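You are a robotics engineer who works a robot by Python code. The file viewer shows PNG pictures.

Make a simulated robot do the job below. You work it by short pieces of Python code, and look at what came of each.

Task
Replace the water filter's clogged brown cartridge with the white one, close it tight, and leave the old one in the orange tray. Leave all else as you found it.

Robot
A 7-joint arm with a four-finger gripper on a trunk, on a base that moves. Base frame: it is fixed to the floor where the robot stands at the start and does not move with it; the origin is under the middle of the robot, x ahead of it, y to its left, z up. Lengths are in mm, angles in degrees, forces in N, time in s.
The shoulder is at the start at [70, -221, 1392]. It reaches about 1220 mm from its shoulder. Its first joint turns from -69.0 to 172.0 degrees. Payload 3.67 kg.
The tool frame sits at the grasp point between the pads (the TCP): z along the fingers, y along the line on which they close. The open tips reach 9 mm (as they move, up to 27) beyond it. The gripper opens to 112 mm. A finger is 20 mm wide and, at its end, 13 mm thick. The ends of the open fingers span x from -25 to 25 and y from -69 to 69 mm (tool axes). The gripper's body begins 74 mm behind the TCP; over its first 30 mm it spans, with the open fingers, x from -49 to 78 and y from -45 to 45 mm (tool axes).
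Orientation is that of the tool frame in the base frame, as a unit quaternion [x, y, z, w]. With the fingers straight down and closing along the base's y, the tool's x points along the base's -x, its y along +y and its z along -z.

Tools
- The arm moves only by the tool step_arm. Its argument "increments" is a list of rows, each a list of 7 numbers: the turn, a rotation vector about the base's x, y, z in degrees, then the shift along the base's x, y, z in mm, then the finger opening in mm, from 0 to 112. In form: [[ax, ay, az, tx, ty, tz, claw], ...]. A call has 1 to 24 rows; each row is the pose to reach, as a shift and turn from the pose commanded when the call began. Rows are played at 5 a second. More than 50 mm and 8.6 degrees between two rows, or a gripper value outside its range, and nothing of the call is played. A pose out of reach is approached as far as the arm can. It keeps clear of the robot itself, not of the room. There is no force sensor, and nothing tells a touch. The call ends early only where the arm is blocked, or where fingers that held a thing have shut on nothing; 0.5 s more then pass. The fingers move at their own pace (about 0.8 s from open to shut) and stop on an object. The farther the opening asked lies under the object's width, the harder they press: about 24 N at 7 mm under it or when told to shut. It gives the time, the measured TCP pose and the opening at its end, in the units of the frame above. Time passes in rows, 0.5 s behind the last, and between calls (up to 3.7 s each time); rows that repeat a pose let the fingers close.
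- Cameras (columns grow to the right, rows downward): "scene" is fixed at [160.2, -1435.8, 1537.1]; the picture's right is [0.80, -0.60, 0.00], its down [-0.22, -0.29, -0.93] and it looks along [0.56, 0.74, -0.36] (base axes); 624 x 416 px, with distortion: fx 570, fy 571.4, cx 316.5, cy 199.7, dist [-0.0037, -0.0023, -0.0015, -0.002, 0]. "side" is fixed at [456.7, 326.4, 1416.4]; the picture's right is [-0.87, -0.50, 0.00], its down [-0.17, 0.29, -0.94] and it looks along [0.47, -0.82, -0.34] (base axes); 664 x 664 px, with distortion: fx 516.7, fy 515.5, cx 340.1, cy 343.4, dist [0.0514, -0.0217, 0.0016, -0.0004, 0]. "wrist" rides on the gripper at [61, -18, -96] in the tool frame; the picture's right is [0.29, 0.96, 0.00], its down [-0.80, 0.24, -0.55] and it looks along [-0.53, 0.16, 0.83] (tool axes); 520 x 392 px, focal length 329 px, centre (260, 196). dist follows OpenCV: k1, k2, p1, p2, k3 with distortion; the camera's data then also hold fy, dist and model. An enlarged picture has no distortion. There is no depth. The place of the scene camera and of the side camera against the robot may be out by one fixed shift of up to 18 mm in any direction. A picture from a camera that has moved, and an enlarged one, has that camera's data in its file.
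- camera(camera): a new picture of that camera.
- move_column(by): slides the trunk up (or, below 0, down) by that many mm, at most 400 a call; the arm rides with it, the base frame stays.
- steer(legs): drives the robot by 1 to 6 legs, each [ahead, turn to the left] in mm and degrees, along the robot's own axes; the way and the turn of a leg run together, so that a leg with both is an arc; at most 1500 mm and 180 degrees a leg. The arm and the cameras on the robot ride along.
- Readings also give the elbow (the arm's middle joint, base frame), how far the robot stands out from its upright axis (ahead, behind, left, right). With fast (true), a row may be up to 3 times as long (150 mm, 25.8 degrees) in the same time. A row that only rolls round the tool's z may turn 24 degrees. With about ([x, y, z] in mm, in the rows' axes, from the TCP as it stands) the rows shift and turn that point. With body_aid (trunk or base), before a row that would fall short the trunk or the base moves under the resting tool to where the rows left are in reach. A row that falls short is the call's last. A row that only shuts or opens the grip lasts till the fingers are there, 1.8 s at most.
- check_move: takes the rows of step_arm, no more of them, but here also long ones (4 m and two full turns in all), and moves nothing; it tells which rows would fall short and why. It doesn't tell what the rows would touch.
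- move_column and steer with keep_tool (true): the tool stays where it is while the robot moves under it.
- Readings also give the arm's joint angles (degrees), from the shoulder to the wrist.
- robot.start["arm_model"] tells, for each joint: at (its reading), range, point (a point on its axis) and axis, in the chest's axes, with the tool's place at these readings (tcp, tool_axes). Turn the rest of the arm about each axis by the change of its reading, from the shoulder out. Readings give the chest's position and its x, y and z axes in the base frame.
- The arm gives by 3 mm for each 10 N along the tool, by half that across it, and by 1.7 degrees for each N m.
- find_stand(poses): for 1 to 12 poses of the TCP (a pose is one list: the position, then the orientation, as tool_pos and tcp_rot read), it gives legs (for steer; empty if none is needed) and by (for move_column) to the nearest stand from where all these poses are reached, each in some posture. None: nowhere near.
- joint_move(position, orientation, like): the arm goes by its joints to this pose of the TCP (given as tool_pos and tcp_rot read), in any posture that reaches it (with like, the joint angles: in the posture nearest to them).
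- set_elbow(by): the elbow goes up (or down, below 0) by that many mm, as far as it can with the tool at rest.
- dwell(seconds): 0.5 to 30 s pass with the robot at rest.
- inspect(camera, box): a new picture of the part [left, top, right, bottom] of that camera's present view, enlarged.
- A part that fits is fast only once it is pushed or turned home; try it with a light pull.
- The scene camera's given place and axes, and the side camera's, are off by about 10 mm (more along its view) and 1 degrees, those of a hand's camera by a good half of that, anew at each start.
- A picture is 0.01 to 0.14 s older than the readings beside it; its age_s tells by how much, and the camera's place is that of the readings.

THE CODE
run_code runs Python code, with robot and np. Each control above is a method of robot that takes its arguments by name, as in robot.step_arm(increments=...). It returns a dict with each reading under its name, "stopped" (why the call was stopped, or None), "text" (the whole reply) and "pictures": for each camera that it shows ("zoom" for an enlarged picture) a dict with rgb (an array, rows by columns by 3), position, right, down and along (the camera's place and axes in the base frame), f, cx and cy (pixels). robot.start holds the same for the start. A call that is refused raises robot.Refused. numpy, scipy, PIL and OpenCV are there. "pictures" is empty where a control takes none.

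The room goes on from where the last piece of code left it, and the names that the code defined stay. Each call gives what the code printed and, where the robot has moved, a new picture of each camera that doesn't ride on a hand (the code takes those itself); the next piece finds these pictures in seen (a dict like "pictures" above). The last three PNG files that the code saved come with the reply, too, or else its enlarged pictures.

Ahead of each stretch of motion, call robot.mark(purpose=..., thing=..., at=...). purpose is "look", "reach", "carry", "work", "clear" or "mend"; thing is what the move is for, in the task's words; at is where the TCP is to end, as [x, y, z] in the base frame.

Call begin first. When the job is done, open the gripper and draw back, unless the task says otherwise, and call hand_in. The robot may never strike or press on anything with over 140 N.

Request:
begin()

```text
The code runs in /workdir/runs/start0.
time: 0.0
tool_pos: [482.8, -799.6, 1103.1]
tcp_rot: [0.001, 1.0, 0.0, 0.0]
opening: 112.1
joint angles: [138.3, 31.1, -47.0, 97.9, 22.8, -35.3, -72.1]
elbow: [374.9, -513.1, 1698.7]
trunk travel left (down, up): [-840.0, 0.0]
robot x, y, heading: [1.3, 1.9, -0.0]
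stands out: [542.0, 280.0, 300.0, 878.0]
chest position: [-0.6, -0.7, 1391.4]
chest axes: [[1.0, 0.0, -0.0002], [0.0, 1.0, 0.0008], [0.0002, -0.0008, 1.0]]
at 0 s; pictures: scene, side
```

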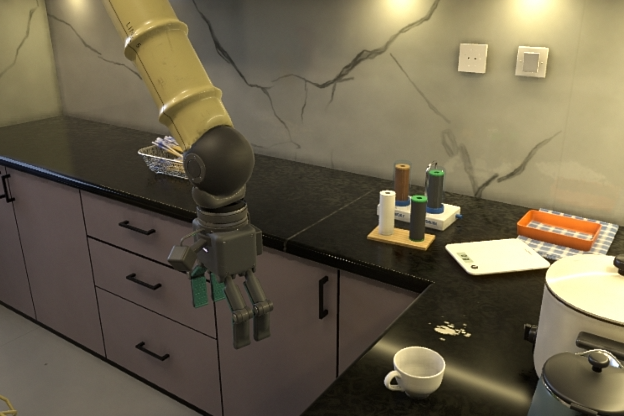

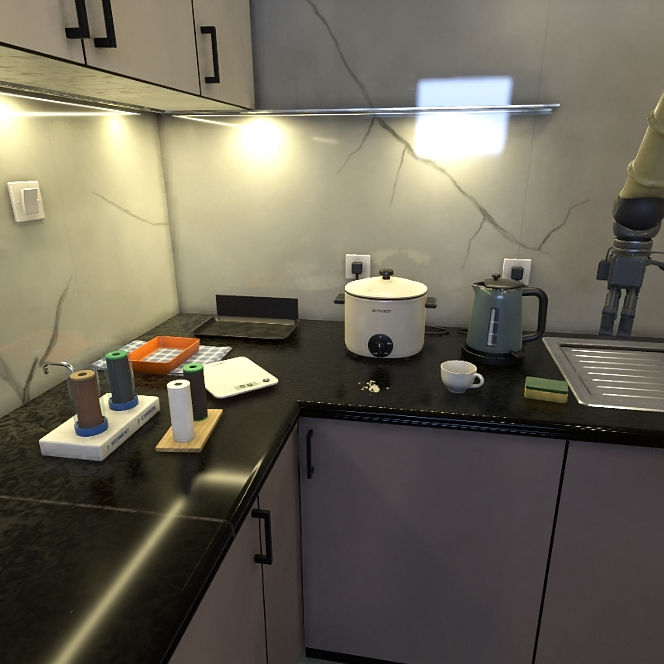

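```python
print(robot.start.keys())
print(robot.start["arm_model"])
a=robot.inspect(camera="side",box=[20,330,240,480])
b=robot.inspect(camera="scene",box=[350,145,490,260])
for r in (a,b):
    p=r['pictures']['zoom']; print({k:v for k,v in p.items() if k!='rgb'}, p['rgb'].shape)
```

```text
dict_keys(['stopped', 'text', 'time', 'tool_pos', 'tcp_rot', 'opening', 'joint angles', 'elbow', 'trunk travel left (down, up)', 'robot x, y, heading', 'stands out', 'chest position', 'chest axes', 'pictures', 'arm_model'])
{'at': [138.31, 31.06, -47.03, 97.91, 22.82, -35.28, -72.15], 'range': [[-66.0, 170.0], [-23.0, 147.0], [-147.0, 147.0], [2.0, 144.0], [-164.0, 164.0], [-115.0, 115.0], [-172.0, 172.0]], 'point': [[69.7, -135.1, 0.2], [69.7, -220.4, 0.3], [158.5, -300.8, 100.1], [375.2, -511.3, 306.3], [424.4, -617.7, 200.5], [482.3, -797.4, -65.7], [482.3, -797.4, -120.7]], 'axis': [[0.0, -1.0, 0.0008], [0.747, -0.0005, -0.6649], [0.5695, -0.5154, 0.6403], [0.7804, 0.5837, -0.2242], [0.1774, -0.5505, -0.8158], [-0.9518, -0.3066, 0.0], [0.0003, -0.0008, -1.0]], 'slides': [False, False, False, False, False, False, False], 'tcp': [482.4, -797.6, -287.2], 'tool_axes': [[-1.0, 0.0, -0.0003], [0.0, 1.0, -0.0008], [0.0003, -0.0008, -1.0]]}
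{'position': array([ 456.7,  326.4, 1416.4]), 'right': array([-0.8662, -0.4998,  0.    ]), 'down': array([-0.168 ,  0.2912, -0.9418]), 'along': array([ 0.4707, -0.8158, -0.3362]), 'f': 1593.3, 'cx': 970.6, 'cy': 143.1, 'age_s': 0.076} (664, 664, 3)
{'position': array([  160.2, -1435.8,  1537.1]), 'right': array([ 0.7985, -0.602 ,  0.    ]), 'down': array([-0.219 , -0.2905, -0.9315]), 'along': array([ 0.5608,  0.7438, -0.3638]), 'f': 2053.8, 'cx': -61.9, 'cy': 196.4, 'age_s': 0.081} (414, 624, 3)
at 0 s; pictures: 002_zoom.png, 003_zoom.png
```

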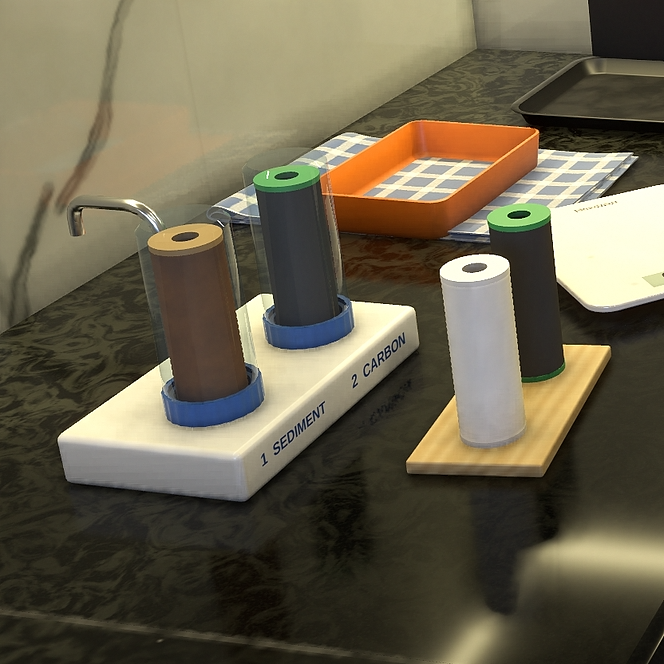

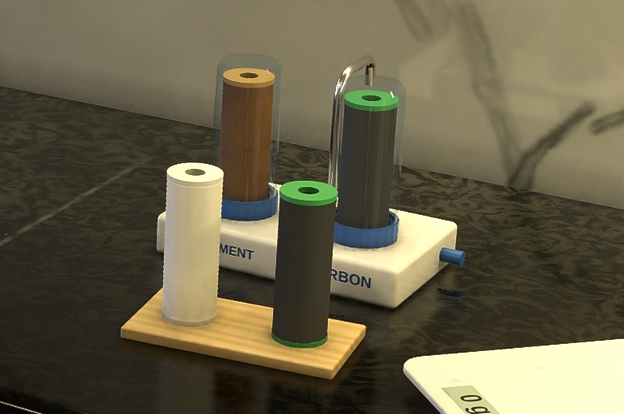

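```python
import cv2
from PIL import Image
Z={}
def zoom(cam,box,name):
    r=robot.inspect(camera=cam,box=box); p=r['pictures']['zoom']; Z[name]=p
    print(name,p['rgb'].shape,p['f'],p['cx'],p['cy'])
    Image.fromarray(p['rgb']).save(name+'.png')
    return p
Z['a0']=a['pictures']['zoom'];Z['b0']=b['pictures']['zoom']
zoom('side',[35,340,145,450],'a1')
zoom('scene',[365,152,469,222],'b1')
```

```text
a1 (664, 664, 3) 3137.8 1830.7 22.2
b1 (414, 624, 3) 3372.1 -283.6 281.4
at 0 s; pictures: a1.png, b1.png
```

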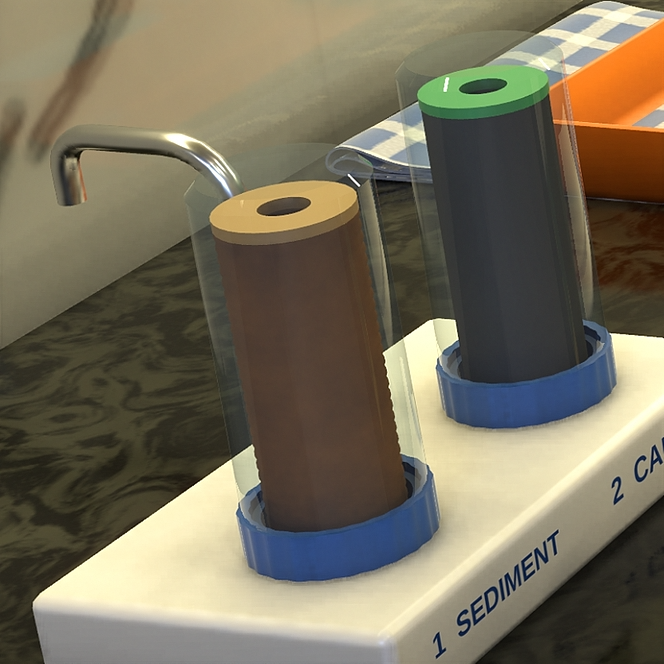

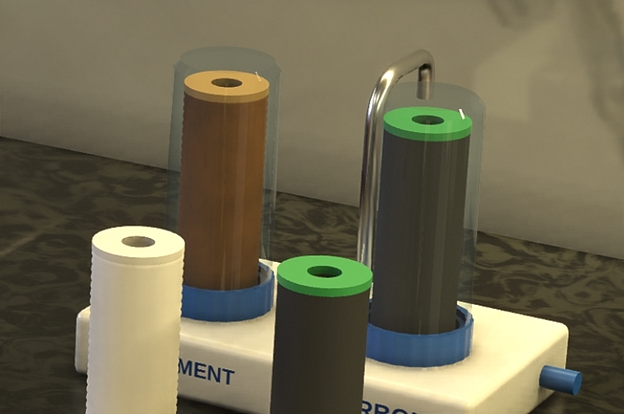

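```python
def ray(p,u,v):
    fx=p['f'];fy=p.get('fy',fx) or fx
    x=(u-p['cx'])/fx;y=(v-p['cy'])/fy
    if p.get('dist') is not None:
        K=np.array([[fx,0,p['cx']],[0,fy,p['cy']],[0,0,1.]])
        x,y=cv2.undistortPoints(np.array([[[u,v]]],float),K,np.array(p['dist'],float))[0,0]
    d=np.array(p['along'])+x*np.array(p['right'])+y*np.array(p['down'])
    return np.array(p['position'],float),d/np.linalg.norm(d)
def tri(*obs):
    A=np.zeros((3,3));bb=np.zeros(3);R=[ray(*o) for o in obs]
    for o,d in R:
        M=np.eye(3)-np.outer(d,d);A+=M;bb+=M@o
    X=np.linalg.solve(A,bb)
    return X.round(1),[round(float(np.linalg.norm(np.cross(X-o,d))),1) for o,d in R]
def onz(p,u,v,z):
    o,d=ray(p,u,v);return (o+d*(z-o[2])/d[2]).round(1)
def proj(p,X):
    d=np.array(X,float)-p['position'];x=d@p['right']/(d@p['along']);y=d@p['down']/(d@p['along'])
    fx=p['f'];fy=p.get('fy',fx) or fx
    if p.get('dist') is not None:
        k1,k2,p1,p2,k3=p['dist'];r2=x*x+y*y;s=1+k1*r2+k2*r2**2+k3*r2**3
        x,y=x*s+2*p1*x*y+p2*(r2+2*x*x),y*s+p1*(r2+2*y*y)+2*p2*x*y
    return np.array([p['cx']+fx*x,p['cy']+fy*y])
print('brown top',tri((Z['a1'],284,206),(Z['b1'],226.5,82)))
print('carbon top',tri((Z['a1'],483,86.5),(Z['b1'],428,119.5)))
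print('white top',tri((Z['a0'],474.5,267),(Z['b1'],138,241)))
print('green spare top',tri((Z['a0'],519,214),(Z['b1'],324,271)))
print('brown collar front bottom?')
print('board corner (near,+y) top',tri((Z['a0'],543,466),(Z['b0'],122,329)))
print('board corner (near,-y) top',tri((Z['a0'],610,347),(Z['b0'],331,368)))
print('board corner bottom',tri((Z['a0'],543,477),(Z['b0'],122,338)))
print('base corner top near -y',tri((Z['a0'],414,308),(Z['b0'],397,274)))
print('base corner bot near -y',tri((Z['a0'],419,346),(Z['b0'],395,308)))
print('base corner bot near +y',tri((Z['a0'],245,501),(Z['b0'],158,252)))
print('spout',tri((Z['a1'],71,203),(Z['b1'],425,97)))
print({k:v for k,v in robot.start['pictures']['scene'].items() if k!='rgb'})
zoom('side',[80,315,290,425],'a2')
zoom('scene',[430,180,624,300],'b2')
r=robot.camera(camera='wrist');Image.fromarray(r['pictures']['wrist']['rgb']).save('w.png')
```

```text
brown top (array([1387.6, -254.5,  998.8]), [6.6, 6.6])
carbon top (array([1423.5, -361.1,  999.6]), [6.7, 6.7])
white top (array([1230.5, -354.2,  974.4]), [5.6, 5.6])
green spare top (array([1271.4, -436.1,  975.1]), [5.9, 5.9])
brown collar front bottom?
board corner (near,+y) top (array([1171.4, -340.7,  848.4]), [4.0, 4.0])
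board corner (near,-y) top (array([1248.2, -492.2,  851. ]), [4.2, 4.2])
board corner bottom (array([1172.1, -340.3,  840.1]), [3.8, 3.8])
base corner top near -y (array([1390.8, -431.2,  872.9]), [6.6, 6.6])
base corner bot near -y (array([1391.4, -431.4,  841. ]), [5.4, 5.4])
base corner bot near +y (array([1321.2, -221.4,  837.9]), [5.2, 5.2])
spout (array([1532.7, -264.6,  965. ]), [7.1, 7.1])
{'position': array([  160.2, -1435.8,  1537.1]), 'right': array([ 0.7985, -0.602 ,  0.    ]), 'down': array([-0.219 , -0.2905, -0.9315]), 'along': array([ 0.5608,  0.7438, -0.3638]), 'f': 570.0, 'cx': 316.5, 'cy': 199.7, 'fy': 571.4, 'dist': array([-0.0037, -0.0023, -0.0015, -0.002 ,  0.    ]), 'model': 'radial', 'age_s': 0.081}
a2 (664, 664, 3) 1657.3 824.2 246.7
b2 (414, 624, 3) 1818.8 -362.6 77.4
at 0 s; pictures: a2.png, b2.png, w.png
```

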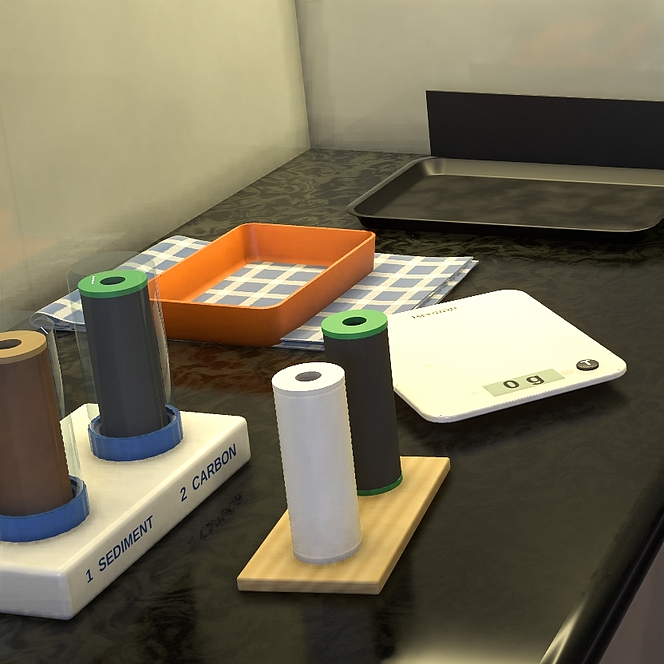

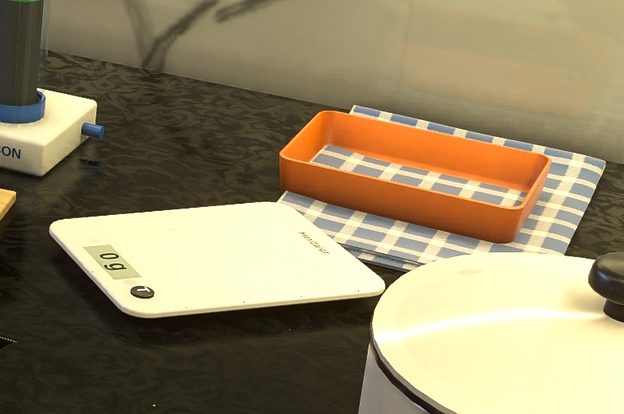

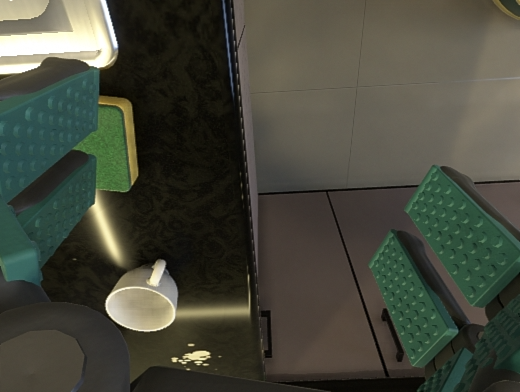

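```python
S=robot.start['pictures']['scene'];D=robot.start['pictures']['side']
W0=r['pictures']['wrist']
print({k:v for k,v in W0.items() if k!='rgb'})
print('tray near +y top',tri((Z['a2'],277,308),(Z['b2'],280,155)))
print('tray near -y top',tri((Z['a2'],374,233),(Z['b2'],518,210)))
print('tray far -y top',tri((Z['a2'],247,223),(Z['b2'],550,157)))
print('tray far +y', onz(Z['b2'],324,111,876))
print('inner counter corner',tri((D,298,402),(S,435,283)))
for uv in [(298,402),(235,524),(160,662),(450,416),(662,433),(180,313),(0,417),(0,497)]: print('side',uv,onz(D,*uv,840))
for uv in [(435,283),(286,240),(0,157),(300,414),(62,116),(380,178),(620,225)]: print('scene',uv,onz(S,*uv,840))
# upper cabinet: intersect with wall plane
def onx(p,u,v,x):
    o,d=ray(p,u,v);return (o+d*(x-o[0])/d[0]).round(1)
for x in (1650,1700):
    print(onx(D,160,114,x),onx(D,0,93,x))
for z in (1440,1460,1480,1500):
    print(z,onz(D,254,108,z),onz(D,0,45,z),onz(D,90,68,z))
print('cup',tri((D,459,368),(S,419,361),(W0,140,308)))
print('cup',tri((D,459,368),(S,419,361)))
print('spill',tri((D,372,388),(S,449,331),(W0,195,357)))
zoom('side',[0,0,280,200],'a3')
zoom('side',[570,220,664,345],'a4')
zoom('scene',[150,190,290,360],'b4')
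```

```text
{'position': array([ 421.2, -816.9, 1200.3]), 'right': array([-0.2878,  0.9577,  0.0017]), 'down': array([0.7979, 0.2388, 0.5535]), 'along': array([ 0.5297,  0.1608, -0.8328]), 'f': 329.0, 'cx': 260.0, 'cy': 196.0, 'age_s': 0.082}
tray near +y top (array([1526. , -587.4,  881.8]), [5.3, 5.3])
tray near -y top (array([1593.9, -773.6,  880.5]), [7.2, 7.2])
tray far -y top (array([1723.8, -732.3,  880.6]), [7.4, 7.4])
tray far +y [1649.3 -548.8  876. ]
inner counter corner (array([1130.5, -633. ,  841.9]), [2.1, 2.1])
side (298, 402) [1135.9 -639.   840. ]
side (235, 524) [ 967.  -207.5  840. ]
side (160, 662) [879.9  27.4 840. ]
side (450, 416) [ 781.1 -757.9  840. ]
side (662, 433) [ 354.  -918.5  840. ]
side (180, 313) [ 1991.5 -1067.2   840. ]
side (0, 417) [1697.7 -231.6  840. ]
side (0, 497) [1382.3  -60.2  840. ]
scene (435, 283) [1129.6 -632.7  840. ]
scene (286, 240) [ 976.  -209.6  840. ]
scene (0, 157) [ 478.7 1163.6  840. ]
scene (300, 414) [ 605.  -799.2  840. ]
scene (62, 116) [ 885.5 1790.3  840. ]
scene (380, 178) [1557.1   23.9  840. ]
scene (620, 225) [1841.3 -733.3  840. ]
[1650.  -766.8 1527. ] [1650.  -355.4 1537. ]
[1700.  -812.6 1531.6] [1700. -384. 1542.]
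1440 [ 637.2  100.  1440. ] [ 591.2  247.3 1440. ] [ 601.3  217.4 1440. ]
1460 [ 790.1  -91.9 1460. ] [ 705.1  180.3 1460. ] [ 723.9  125.  1460. ]
1480 [ 943.  -283.7 1480. ] [ 819.1  113.3 1480. ] [ 846.5   32.6 1480. ]
1500 [1096.  -475.6 1500. ] [ 933.1   46.3 1500. ] [ 969.1  -59.9 1500. ]
cup (array([ 806.9, -872.9,  915.4]), [5.1, 11.3, 12.9])
cup (array([ 803.6, -883.8,  912. ]), [2.1, 2.1])
spill (array([1002.2, -777.5,  852.1]), [4.4, 17.1, 18.2])
a3 (664, 664, 3) 1250.4 806.8 820.8
a4 (664, 664, 3) 2764.6 -1130.0 656.1
b4 (414, 624, 3) 1389.8 546.9 23.4
at 0 s; pictures: a3.png, a4.png, b4.png
```

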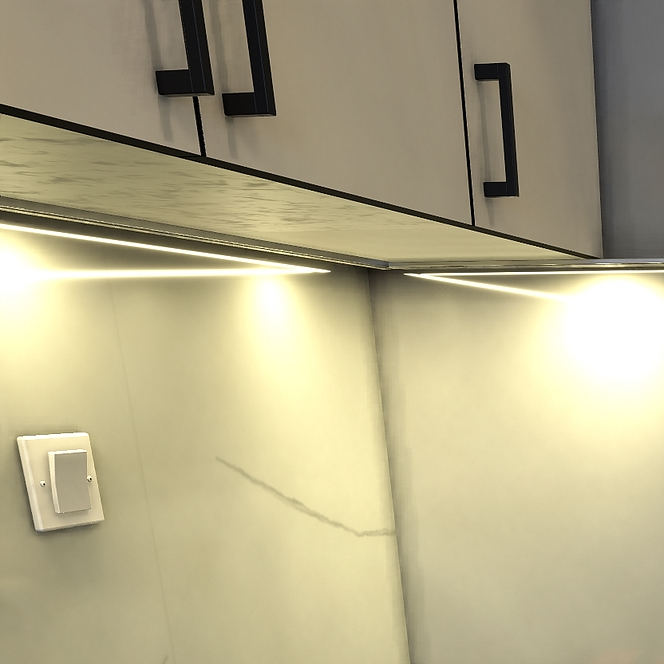

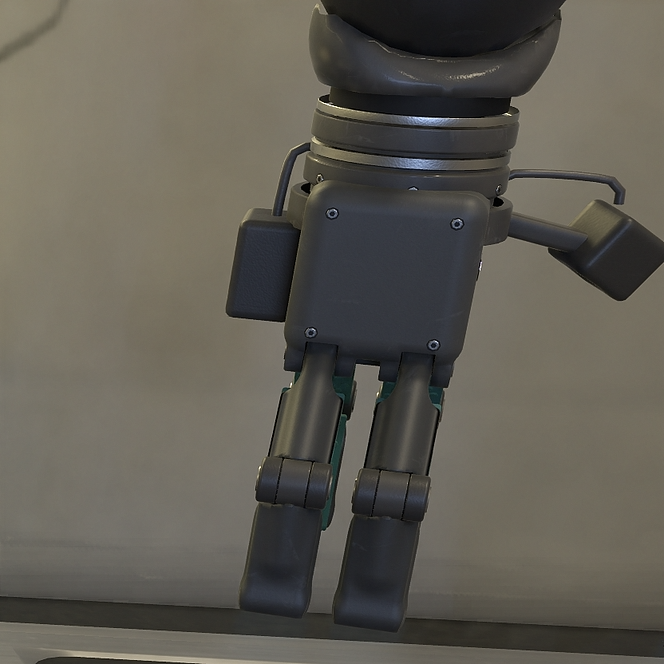

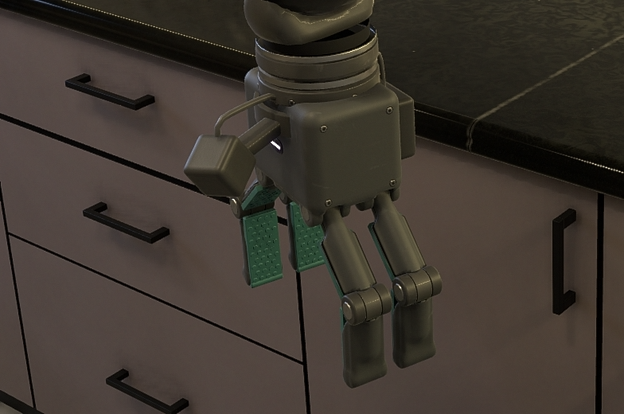

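```python
from scipy.spatial.transform import Rotation as Rot
c20,s20=np.cos(np.radians(20)),np.sin(np.radians(20))
def uv(X): return np.array([X[0]*c20+X[1]*s20,-X[0]*s20+X[1]*c20]).round(0)
def xy(u,v): return np.array([u*c20-v*s20,u*s20+v*c20]).round(1)
R0=Rot.from_quat([0,1,0,0])
def Q(yaw): return (Rot.from_euler('z',yaw,degrees=True)*R0).as_quat().round(5).tolist()
poses=[[1388,-254,985]+Q(0),[1388,-254,1140]+Q(0),[1230,-354,950]+Q(0),[1620,-655,945]+Q(0),[1620,-655,1130]+Q(0),[1290,-90,950]+Q(0)]
f=robot.find_stand(poses=poses);print(f['text'])
print('spout bend',tri((Z['a1'],200,152),(Z['b1'],385,78)))
print('spout bend2',tri((Z['a1'],72,139),(Z['b1'],424,56)))
zoom('scene',[420,190,480,235],'b5')
zoom('side',[65,395,125,455],'a5')
zoom('side',[55,350,115,410],'a6')
```

```text
legs: [[0.0, -24.0], [738.7, 0.0], [0.0, 54.0]]
by: -100.0
spout bend (array([1477.8, -282.9,  990.5]), [6.3, 6.3])
spout bend2 (array([1527. , -266.5,  990.3]), [7.3, 7.3])
b5 (414, 624, 3) 5243.4 -918.6 88.6
a5 (664, 664, 3) 5748.4 3024.6 -565.2
a6 (664, 664, 3) 5756.2 3138.7 -70.0
at 0 s; pictures: scene, side, b5.png, a5.png, a6.png
```

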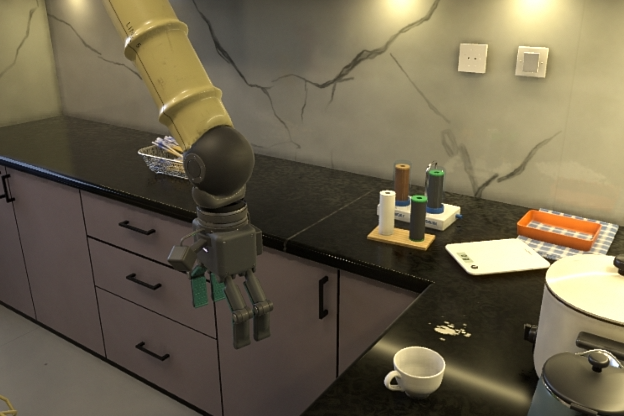

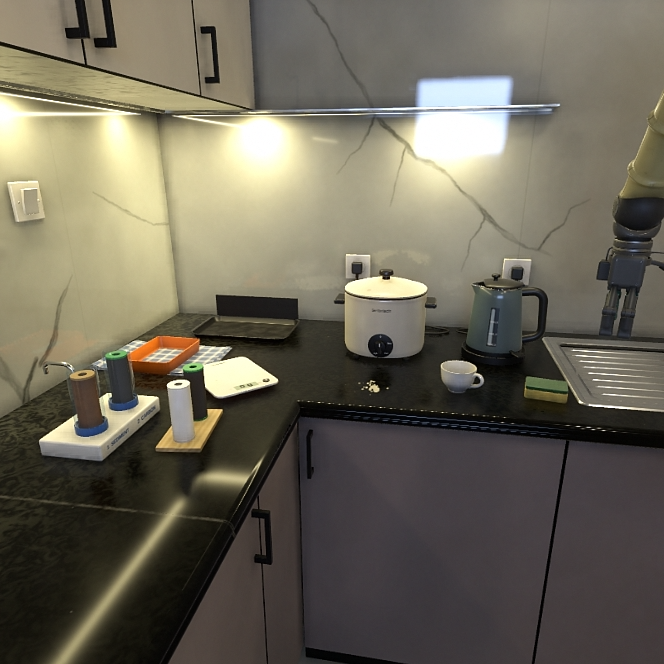

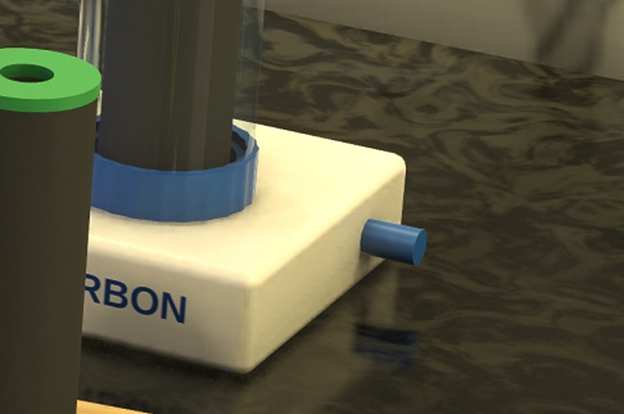

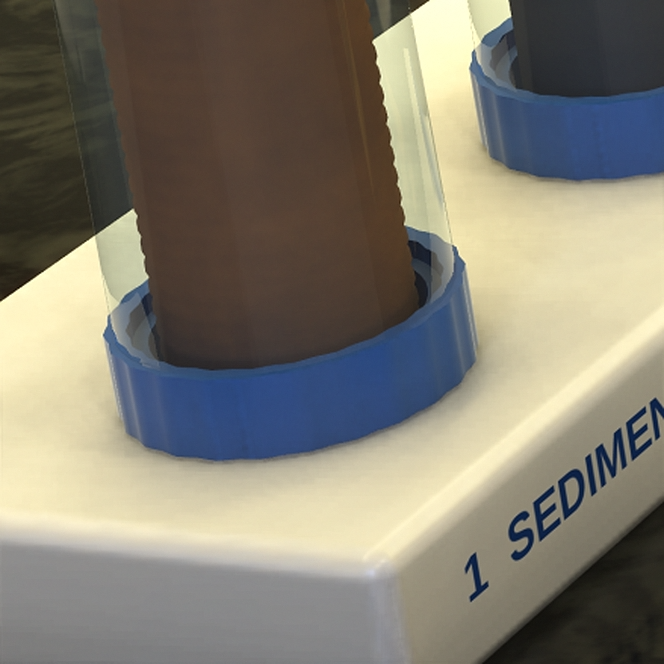

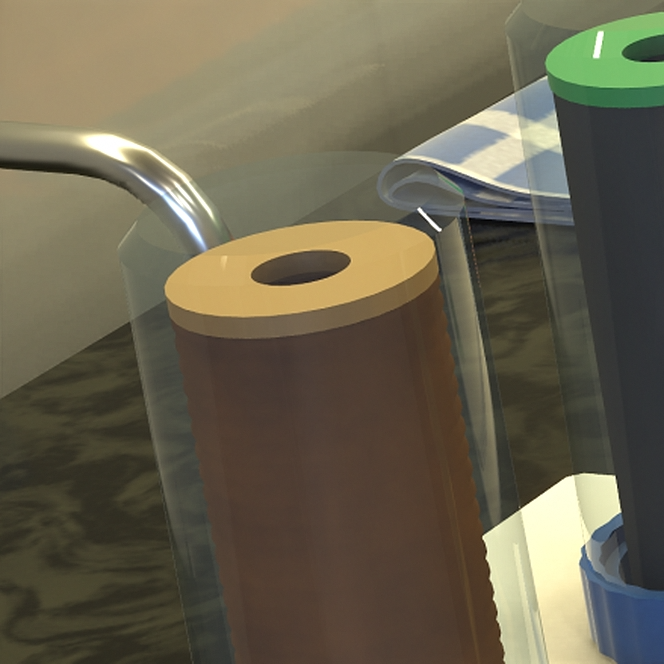

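```python
from scipy.optimize import least_squares
def tang(p,pl,pr,C):
    # vertical cylinder: signed horizontal distance of the two silhouette rays from the axis C
    out=[]
    for q in (pl,pr):
        o,d=ray(p,*q);h=d[:2]/np.linalg.norm(d[:2]);w=np.array(C[:2])-o[:2]
        out.append(h[0]*w[1]-h[1]*w[0])
    return round(abs(out[1]-out[0]),1),round((out[0]+out[1])/2,1)
B=[1387.6,-254.5,998.8]
print('cart',tang(Z['a6'],(164,295),(439,247),B),tang(Z['b1'],(184,82),(269,85),B))
print('hous',tang(Z['a6'],(119,255),(467,208),B),tang(Z['b1'],(174,72),(282,75),B),tang(Z['a5'],(82,150),(428,130),B))
print('ring',tang(Z['a5'],(104,335),(466,265),B))
print('white',tang(Z['b1'],(92,241),(185,245),[1230.5,-354.2]))
def zon(p,u,v,C,r):
    o,d=ray(p,u,v);h=np.linalg.norm(d[:2]);t=(np.linalg.norm(np.array(C[:2])-o[:2])-r)/h;return round(o[2]+t*d[2],1)
print('side: cart top',zon(Z['a6'],301,267,B,0),'ring bottom',zon(Z['a5'],315,452,B,30),'ring top',zon(Z['a5'],300,370,B,30),'housing top far',zon(Z['a6'],280,152,B,-25))
print('scene: cart top',zon(Z['b1'],226.5,82,B,0),'ring bottom',zon(Z['b1'],218,322,B,30),'ring top',zon(Z['b1'],219,292,B,30),'housing top far',zon(Z['b1'],228,46,B,-25))
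AM=robot.start['arm_model']
def fk(q):
    R=np.eye(3);t=np.zeros(3);pts=[]
    for i in range(7):
        a=np.array(AM['axis'][i]);a/=np.linalg.norm(a);p=np.array(AM['point'][i])
        pts.append(R@p+t)
        Ri=Rot.from_rotvec(a*np.radians(q[i]-AM['at'][i])).as_matrix()
        t=R@(p-Ri@p)+t;R=R@Ri
    return R@np.array(AM['tcp'])+t,R@np.array(AM['tool_axes']).T,pts
lo=np.array(AM['range'])[:,0];hi=np.array(AM['range'])[:,1]
def ik(P,yaw,base,cz,q0):
    Rb=Rot.from_euler('z',base[2],degrees=True).as_matrix();tb=np.array([base[0],base[1],cz])
    Pc=Rb.T@(np.array(P)-tb);Rc=Rb.T@Rot.from_quat(Q(yaw)).as_matrix()
    def res(q):
        p,R,_=fk(q);return np.r_[p-Pc,np.degrees(Rot.from_matrix(R@Rc.T).as_rotvec())*5,(q-q0)*0.01]
    s=least_squares(res,np.clip(q0,lo+.1,hi-.1),bounds=(lo,hi));p,R,pts=fk(s.x)
    return s.x,np.linalg.norm(s.fun[:6]),Rb@pts[3]+tb
q=np.array(AM['at'])
for s in np.linspace(0,1,8):
    q,e,el=ik(np.array([483,-800,1103])*(1-s)+s*np.array([620,-200,1200]),0,[0,0,0],1391,q)
print(q.round(),el.round());qq=q
for (u,v,h,cz) in [(470,-540,20,1391),(470,-540,30,1391),(470,-540,25,1291),(470,-540,25,1200)]:
    base=[*xy(u,v),h];print(base,cz);q=qq
    for P in poses:
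        q,e,el=ik(P[:3],20,base,cz,q);print(P[:3],q.round(),round(e,1),uv(el),el[2].round())
```

```text
cart (np.float64(45.6), np.float64(-1.3)) (np.float64(44.0), np.float64(-1.9))
hous (np.float64(57.2), np.float64(-1.4)) (np.float64(55.9), np.float64(-1.4)) (np.float64(57.6), np.float64(-1.5))
ring (np.float64(62.4), np.float64(-1.2))
white (np.float64(44.2), np.float64(-1.7))
side: cart top 1005.8 ring bottom 879.9 ring top 897.1 housing top far 1019.5
scene: cart top 992.1 ring bottom 868.7 ring top 885.8 housing top far 1004.1
[149. -21. -12. 122.  43. -37. -36.] [ 354.  -40. 1789.]
[np.float64(626.3), np.float64(-346.7), 20] 1391
[1388, -254, 985] [121. -19. -13.  99.  46. -29. -32.] 0.0 [ 984. -600.] 1612.0
[1388, -254, 1140] [134. -22. -15. 103.  42. -41. -29.] 0.0 [ 911. -573.] 1705.0
[1230, -354, 950] [124.  -1.   0. 123.  36.  -1. -35.] 0.0 [ 991. -749.] 1651.0
[1620, -655, 945] [106.  20. -20.  63.  21. -44. -40.] 0.0 [1015. -950.] 1488.0
[1620, -655, 1130] [121.  17. -26.  70.  18. -52. -39.] 0.0 [ 979. -926.] 1617.0
[1290, -90, 950] [121. -23.   5.  97.  19. -22.   4.] 0.0 [ 969. -554.] 1603.0
[np.float64(626.3), np.float64(-346.7), 30] 1391
[1388, -254, 985] [121.  -8. -16. 105.  47. -25. -36.] 0.0 [1018. -602.] 1630.0
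[1388, -254, 1140] [135. -14. -21. 109.  42. -38. -32.] 0.0 [ 937. -569.] 1725.0
[1230, -354, 950] [125.  11.  -5. 128.  33.   4. -35.] 0.0 [1027. -772.] 1652.0
[1620, -655, 945] [  70.   72.   91.   69.   90.   71. -172.] 3.7 [  843. -1188.] 1325.0
[1620, -655, 1130] [  82.   76.   96.   75.   89.   88. -171.] 0.0 [  819. -1206.] 1373.0
[1290, -90, 950] [  68.   39.   93.  103.   71.   83. -106.] 0.0 [1019. -974.] 1238.0
[np.float64(626.3), np.float64(-346.7), 25] 1291
[1388, -254, 985] [130. -16. -16. 105.  44. -35. -31.] 0.0 [ 952. -581.] 1586.0
[1388, -254, 1140] [142. -20. -20. 106.  39. -48. -28.] 0.0 [ 872. -558.] 1659.0
[1230, -354, 950] [136.  -1.  -6. 130.  39.  -8. -37.] 0.0 [ 942. -712.] 1642.0
[1620, -655, 945] [116.  22. -28.  71.  22. -46. -42.] 0.0 [1015. -929.] 1472.0
[1620, -655, 1130] [129.  18. -34.  72.  19. -58. -41.] 0.0 [ 969. -901.] 1577.0
[1290, -90, 950] [131. -23.   0. 104.  32. -29.  -6.] 0.0 [ 924. -517.] 1578.0
[np.float64(626.3), np.float64(-346.7), 25] 1200
[1388, -254, 985] [137. -19. -18. 106.  40. -42. -29.] 0.0 [ 905. -567.] 1542.0
[1388, -254, 1140] [148. -21. -22. 103.  35. -57. -25.] 0.0 [ 830. -553.] 1598.0
[1230, -354, 950] [147.  -9. -11. 132.  41. -21. -38.] 0.0 [ 864. -650.] 1610.0
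[1620, -655, 945] [122.  19. -33.  73.  23. -52. -43.] 0.0 [ 998. -905.] 1435.0
[1620, -655, 1130] [133.  16. -39.  70.  20. -66. -41.] 0.0 [ 951. -881.] 1518.0
[1290, -90, 950] [140. -23.   1. 106.  30. -36.  -4.] 0.0 [ 875. -521.] 1543.0
at 0 s; pictures: none, as the robot has not moved
```

```python
LOG=[]
cur={'p':np.array(robot.start['tool_pos'],float),'R':Rot.from_quat(robot.start['tcp_rot']),'g':112.}
def show(r):
    global last
    last=r;LOG.append({k:v for k,v in r.items() if k!='pictures'})
    R=Rot.from_quat(r['tcp_rot']);e=(R*R0.inv()).as_euler('zyx',degrees=True)
    print('t',r['time'],'stop',r['stopped'],'pos',r['tool_pos'],'yaw/tilt',e.round(2),'open',r['opening'])
    print('  q',r['joint angles'],'elbow uv',uv(r['elbow']),r['elbow'][2],'base',r['robot x, y, heading'],'chest z',r['chest position'][2],'out',r['stands out'])
robot.mark(purpose='reach',thing="water filter's housing over the brown cartridge",at=[1388,-254,1000])
r=robot.move_column(by=-170,keep_tool=True);show(r)
def ease(s): return s*s*(3-2*s)
p0=np.array(r['tool_pos']);p1=np.array([590,-290,1160.])
n=22;rows=[]
for i in range(1,n+1):
    s=i/n;e=0.5*s+0.5*ease(s)
    p=(p1-p0)*e+np.array([50,0,0])*np.sin(np.pi*e)
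    rows.append([0,0,-148*e,*p,112-22*e])
print(robot.check_move(increments=rows)['text'])
```

```text
t 3.0 stop None pos [482.9, -797.9, 1104.9] yaw/tilt [-0.11 -0.    0.11] open 112.1
  q [147.8, 21.4, -55.3, 97.3, 20.3, -49.3, -70.3] elbow uv [ 169. -527.] 1615.9 base [1.3, 1.9, -0.0] chest z 1225.8 out [542.0, 280.0, 300.0, 877.0]
every row is in reach
at 3 s; pictures: scene, side
```

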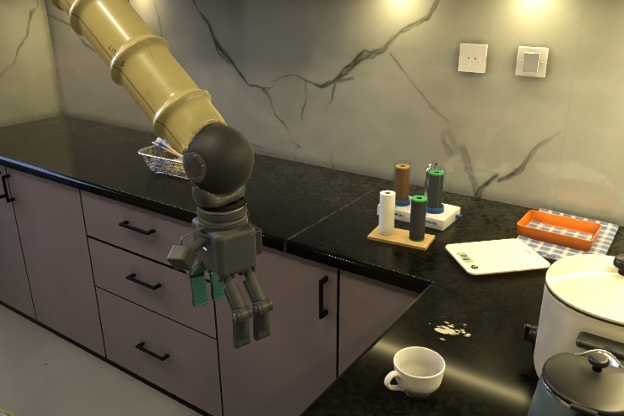

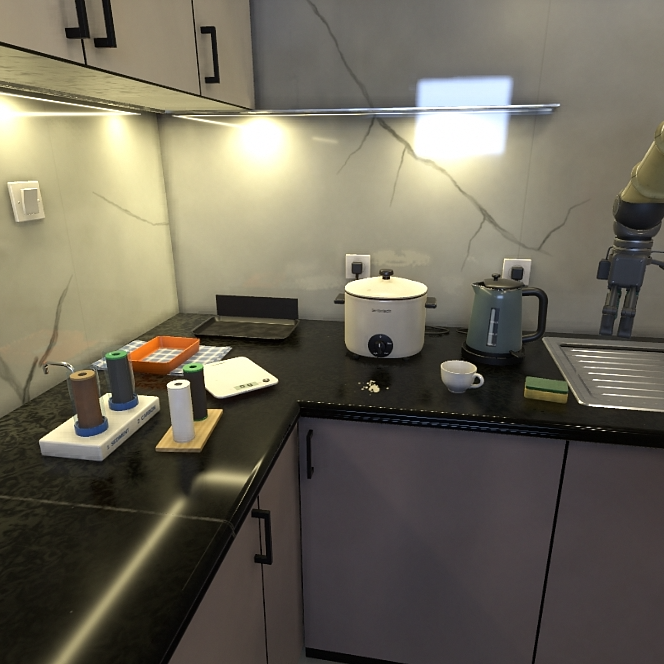

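```python
r=robot.step_arm(increments=rows);show(r)
def sim(legs,s=(1.3,1.9,0)):
    x,y,h=s
    for L,t in legs:
        for i in range(50):
            h+=t/100;x+=L/50*np.cos(np.radians(h));y+=L/50*np.sin(np.radians(h));h+=t/100
        T=np.array([x,y])+Rot.from_euler('z',h,degrees=True).as_matrix()[:2,:2]@[590,-290]
        print(round(x),round(y),round(h),uv([x,y]),'tool',T.round(),uv(T))
sim([[150,-42],[370,0],[240,70]])
print('kettle knob',tri((D,496,274),(S,598,355)),'cooker knob',tri((D,387,270),(S,624,258)))
```

```text
t 9.7 stop None pos [589.0, -291.3, 1157.6] yaw/tilt [-1.482e+02 -1.100e-01  3.000e-02] open 90.0
  q [160.8, -14.1, -18.4, 122.5, 26.7, -46.0, 115.5] elbow uv [ 218. -194.] 1689.7 base [1.3, 1.9, -0.0] chest z 1222.0 out [659.0, 280.0, 300.0, 360.0]
138 -51 -42 [113. -95.] tool [ 383. -661.] [ 133. -752.]
413 -298 -42 [ 286. -422.] tool [ 658. -909.] [  307. -1079.]
637 -326 28 [ 487. -524.] tool [1294. -305.] [1112. -729.]
kettle knob (array([  802.6, -1175.4,  1099.4]), [4.2, 4.2]) cooker knob (array([ 1095.2, -1063.6,  1100.3]), [5.2, 5.2])
at 10 s; pictures: scene, side
```

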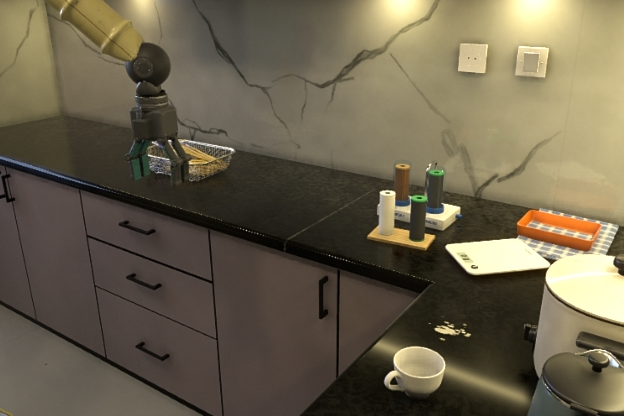

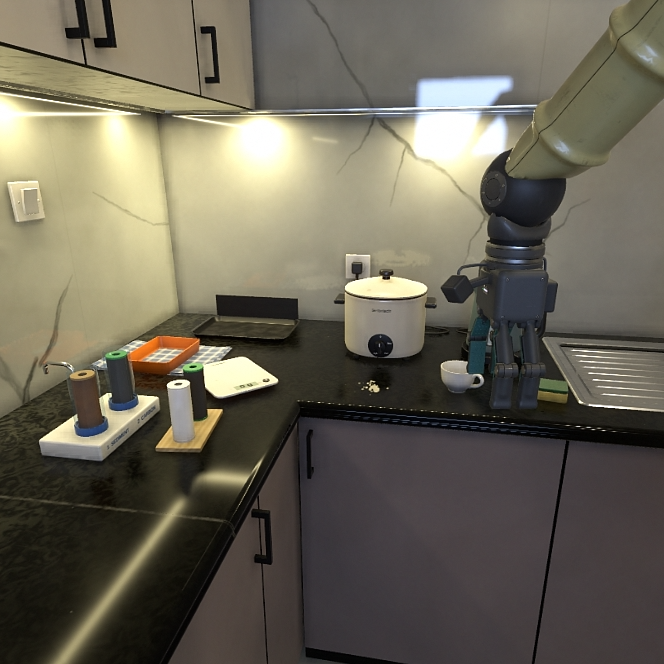

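```python
W={}
def wrist(name,scale=2):
    r=robot.camera(camera='wrist');p=r['pictures']['wrist'];p['tool']=(np.array(last['tool_pos']),np.array(last['tcp_rot']));W[name]=p
    Image.fromarray(p['rgb']).resize((520*scale,392*scale),Image.BICUBIC).save(name+'.png');return p
wrist('w1')
r=robot.steer(legs=[[150,-42],[370,0],[230,70]]);show(r)
wrist('w2');
```

```text
t 18.0 stop None pos [1285.2, -297.9, 1158.7] yaw/tilt [-1.1923e+02  6.0000e-02  1.0000e-01] open 90.0
  q [161.2, -12.3, -17.1, 122.3, 23.8, -45.4, 118.0] elbow uv [ 763. -598.] 1696.9 base [628.4, -328.6, 28.9] chest z 1221.9 out [659.0, 280.0, 300.0, 360.0]
at 18 s; pictures: scene, side, w1.png, w2.png
```

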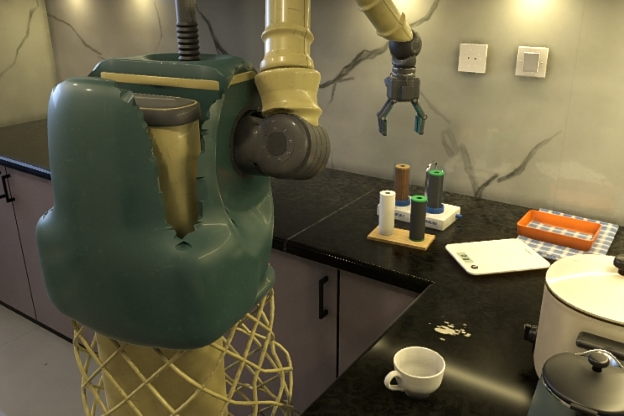

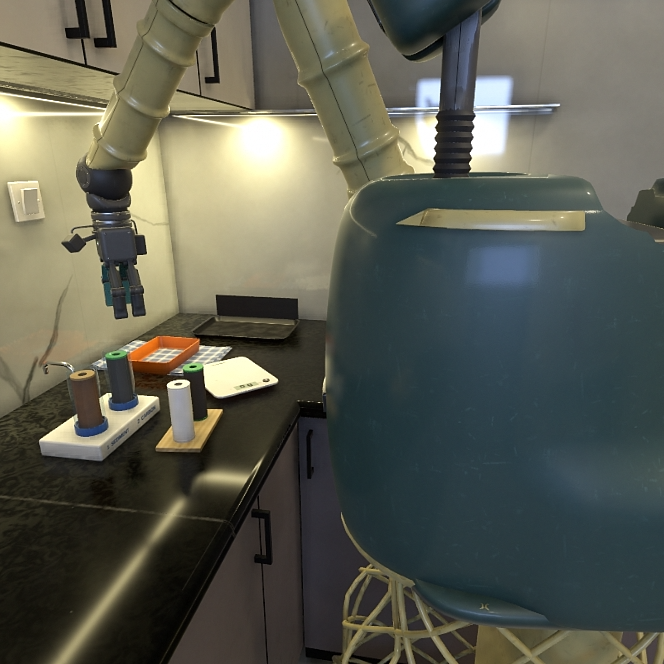

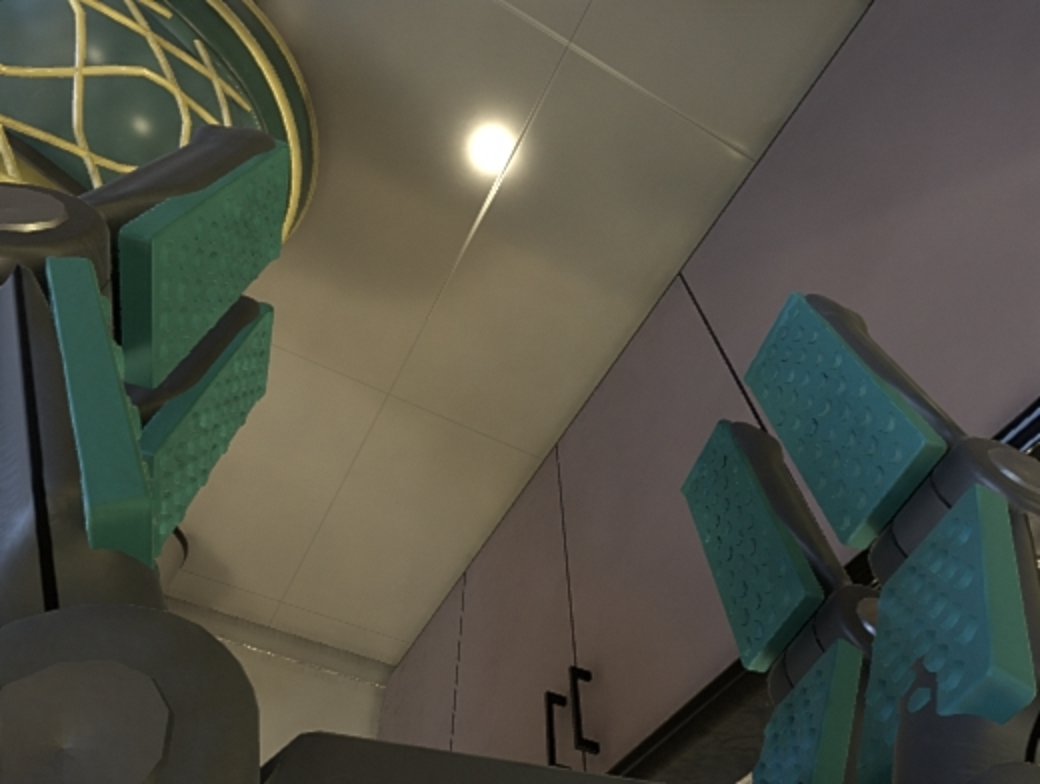

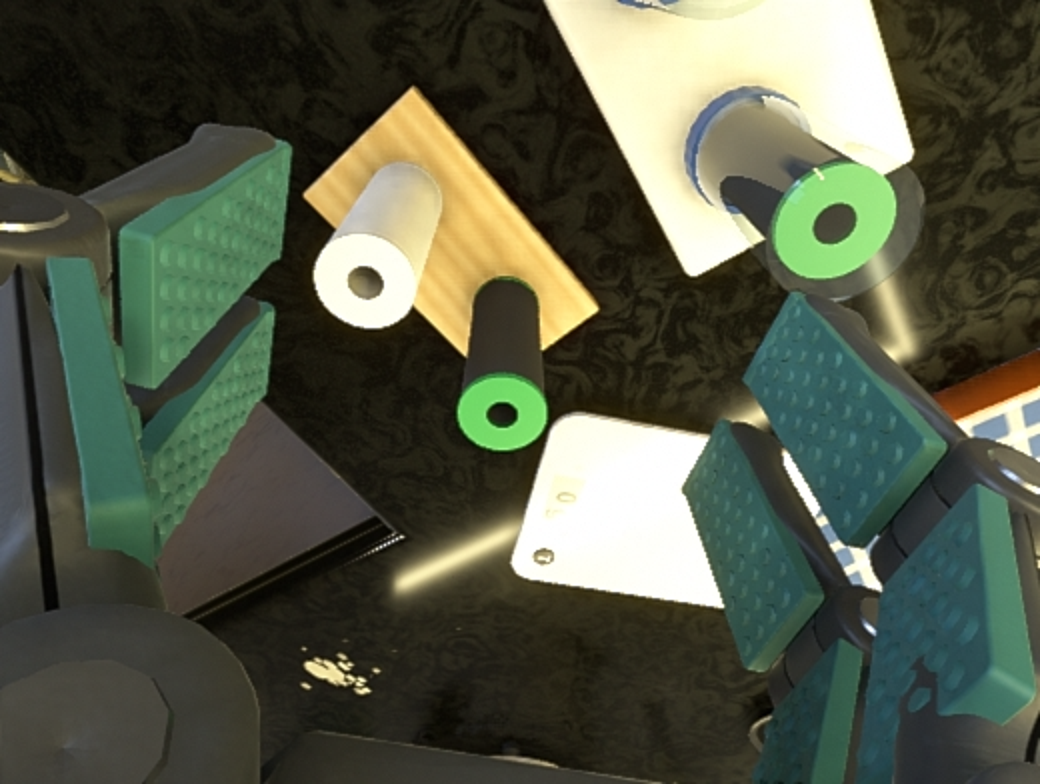

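```python
w=W['w2']
for nm,px,z in [('white',(365.5,282),974),('green',(502.5,414),974),('carbon',(835.5,223),999)]:
    print(nm,onz(w,px[0]/2,px[1]/2,z),onz(w,px[0]/2,px[1]/2,z+10))
def zoom(cam,box,name):
    r=robot.inspect(camera=cam,box=box); p=r['pictures']['zoom']; Z[name]=p;p['cam']=cam
    p['tool']=(np.array(last['tool_pos']),np.array(last['tcp_rot']))
    Image.fromarray(p['rgb']).save(name+'.png')
    return p
for cam,box,nm in [('side',[70,220,180,330],'a7'),('scene',[350,72,454,141],'b7')]:
    p=zoom(cam,box,nm);print(proj(p,last['tool_pos']),p['position'],p['f'],p['cx'],p['cy'])
zoom('wrist',[140,30,320,240],'c7');
```

```text
white [1199.8 -342.   974. ] [1203.2 -338.2  984. ]
green [1244.3 -428.8  974. ] [1246.1 -421.9  984. ]
carbon [1400.8 -349.1  999. ] [1396.8 -344.6 1009. ]
[333.45370128 496.72252113] [ 456.7  326.4 1416.4] 3133.2 1622.5 745.5
[249.92878949 288.99126386] [  160.2 -1435.8  1537.1] 3412.6 -200.8 763.3
at 18 s; pictures: a7.png, b7.png, c7.png
```

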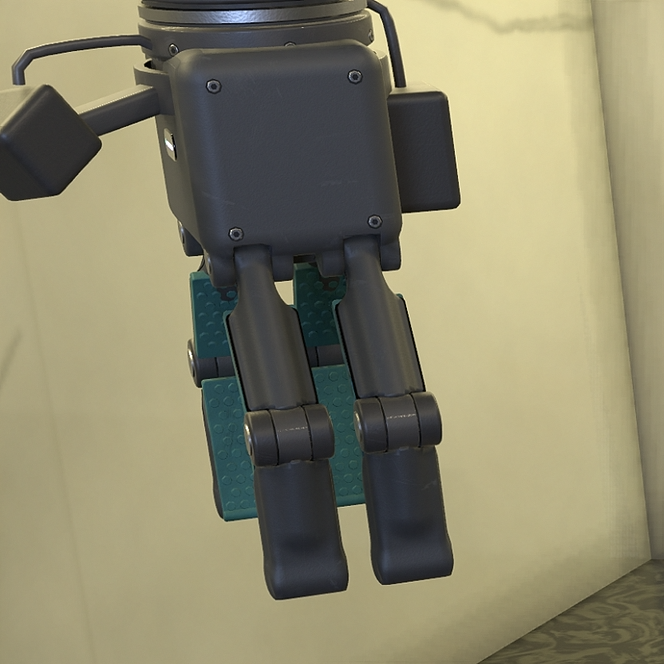

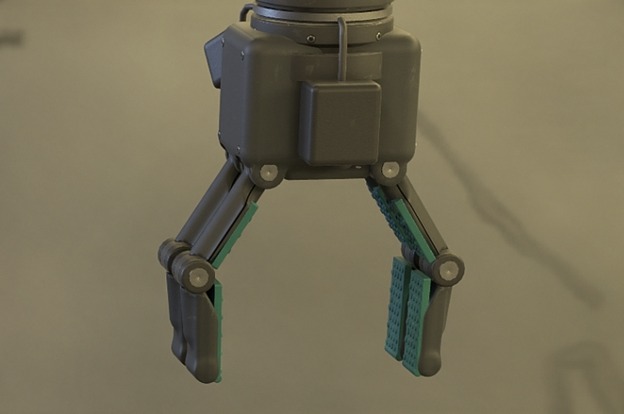

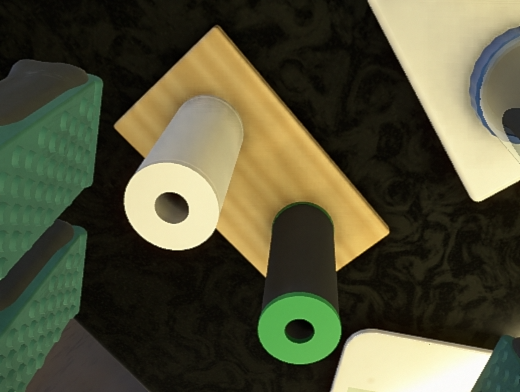

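```python
for k in Z:
    if 'cam' not in Z[k]:
        Z[k]['cam']='side' if k[0]=='a' else 'scene';Z[k]['tool']=(np.array(robot.start['tool_pos']),np.array(robot.start['tcp_rot']))
for k in W: W[k]['cam']='wrist';Z[k]=W[k]
OBS=[] # (picture, name, u, v)
def add(pic,d,sc=1):
    for k,(u,v) in d.items(): OBS.append((pic,k,(u+.5)/sc-.5,(v+.5)/sc-.5))
add('a1',{'brown':(284,206),'carbon':(483,86.5)});add('b1',{'brown':(226.5,82),'carbon':(428,119.5),'white':(138,241),'green':(324,271)})
add('a0',{'white':(474.5,267),'green':(519,214),'bd1':(543,466),'bd2':(610,347),'bd4':(406,461)})
add('b0',{'bd1':(121,329),'bd2':(331,368),'bd3':(366,324)})
add('w2',{'white':(365.5,282),'green':(502.5,414),'carbon':(835.5,223),'bd1':(303,193),'bd4':(414,86),'bd3':(599,309)},2)
add('a7',{('st',1,-1):(213,87),('st',-1,-1):(355,76),('sb',1,-1):(236,234),('sb',-1,-1):(375,222),('tip90',25,1):(224,520)})
add('a4',{('st',-1,1):(332,213),('st',1,1):(457,224),('sb',-1,1):(311,332),('sb',1,1):(433,345)})
add('b4',{('st',1,-1):(323,128),('st',-1,-1):(390,111),('sb',1,-1):(327,203),('sb',-1,-1):(392,184)})
add('b7',{('p0',-1,-1):(268,172),('p0',-1,1):(390,169.5),('p1',-1,-1):(199,277),('p1',-1,1):(449,270),('tip90',-25,-1):(222,382),('tip90',-25,1):(415,376),('tip90',25,1):(385,350)})
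add('w2',{('tip90',25,1):(793,294),('tip90',5,1):(745,379),('bas90',25,1):(922,451),('bas90',5,1):(843,541),('tip90',-5,1):(720,421),('tip90',-25,1):(682,489),('bas90',-5,1):(803,596),('bas90',-25,1):(746,667),
 ('tip90',25,-1):(291,146),('tip90',5,-1):(281,256),('bas90',25,-1):(155,237),('bas90',5,-1):(155,386),('tip90',-5,-1):(274,309),('tip90',-25,-1):(268,392)},2)
PAR={'scene':np.zeros(6),'side':np.zeros(6),'wrist':np.zeros(6),'brown':[1362,-243,999],'carbon':[1400,-349,999],'white':[1200,-342,974],'green':[1244,-428,974],
 'bd1':[1145,-330,850],'bd2':[1220,-480,850],'bd3':[1290,-450,850],'bd4':[1210,-290,850],'st':[22,35,-130],'sb':[22,35,-85],'p0':[26,28,-74],'p1':[26,58,-25],'tip90':[45,20],'bas90':[45,-20]}
PAR={k:np.array(v,float) for k,v in PAR.items()}
def cor(p,P=None):
    P=P or PAR;d=P[p['cam']];q=dict(p)
    A=np.array([p['right'],p['down'],p['along']]).T
    A2=A@Rot.from_rotvec(np.radians(d[3:])).as_matrix()
    q['position']=np.array(p['position'])+A@d[:3];q['right'],q['down'],q['along']=A2.T
    return q
def pt(p,k,P):
    if isinstance(k,str): return P[k]
    v=P[k[0]]
    t=np.array([k[1]*v[0],k[2]*v[1],v[2]]) if len(v)==3 else np.array([k[1],k[2]*v[0],v[1]])
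    return p['tool'][0]+Rot.from_quat(p['tool'][1]).apply(t)
def BA(verbose=True):
    global PAR
    ks=list(PAR);ix=np.cumsum([0]+[len(PAR[k]) for k in ks])
    un=lambda x:{k:x[ix[i]:ix[i+1]] for i,k in enumerate(ks)}
    def res(x,pr=False):
        P=un(x);o=[];C={n:cor(Z[n],P) for n in set(b[0] for b in OBS)}
        for n,k,u,v in OBS:
            p=C[n];X=pt(p,k,P);e=(proj(p,X)-[u,v])*((X-p['position'])@p['along'])/p['f']
            if pr and np.abs(e).max()>0.8: print(n,k,e.round(1))
            o+=list(e/(2.0 if n in('a4','b4') else 0.6))
        for c,s in (('scene',1),('side',1),('wrist',.5)): o+=list(P[c]/(s*np.array([12,12,15,1,1,1])))
        o+=[(P['p0'][0]-27)/2,(P['p1'][0]-27)/2,(P['tip90'][0]-45.5)/1,(P['brown'][2]-P['carbon'][2])/.3,(P['white'][2]-P['green'][2])/.3]
        return np.array(o)
    s=least_squares(res,np.concatenate([PAR[k] for k in ks]));res(s.x,True);PAR=un(s.x)
    sd=un(np.sqrt(np.diag(np.linalg.inv(s.jac.T@s.jac))))
    if verbose:
        for k in ks: print(k,PAR[k].round(2),sd[k].round(1))
np.set_printoptions(suppress=True)
BA()
```

```text
w2 ('bas90', 25, 1) [ 0.4 -1. ]
w2 ('bas90', 5, 1) [-0.3  0.9]
scene [12.41 -4.21 19.45  0.74 -1.27 -0.13] [5.7 5.6 6.  0.1 0.2 0.2]
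side [ 1.01  0.24 11.11  0.09 -0.15  0.05] [5.5 6.2 2.1 0.2 0.3 0.1]
wrist [ 2.27  2.27  0.84  0.2   0.06 -0.  ] [0.5 3.1 4.6 0.2 0.2 0.2]
brown [1357.85 -237.84 1020.49] [1.  0.7 5.7]
carbon [1394.6  -341.62 1020.43] [0.9 0.6 5.7]
white [1209.08 -335.46  994.77] [0.6 0.7 5.7]
green [1250.29 -415.66  994.77] [0.7 0.8 5.7]
bd1 [1150.67 -321.12  872.95] [0.8 1.  5.8]
bd2 [1228.53 -469.95  873.74] [1.1 1.1 5.8]
bd3 [1307.27 -431.24  874.91] [1.1 1.1 5.8]
bd4 [1231.18 -280.42  873.89] [0.9 1.  5.8]
st [  19.15   39.79 -132.99] [0.4 5.7 5.6]
sb [ 19.07  39.96 -90.84] [0.4 5.6 5.7]
p0 [ 26.02  28.17 -82.78] [1.5 0.4 5.6]
p1 [ 26.66  58.32 -35.93] [1.4 0.5 5.6]
tip90 [45.65 13.76] [0.3 5.6]
bas90 [ 47.69 -30.09] [0.5 5.6]
at 18 s; pictures: none, as the robot has not moved
```

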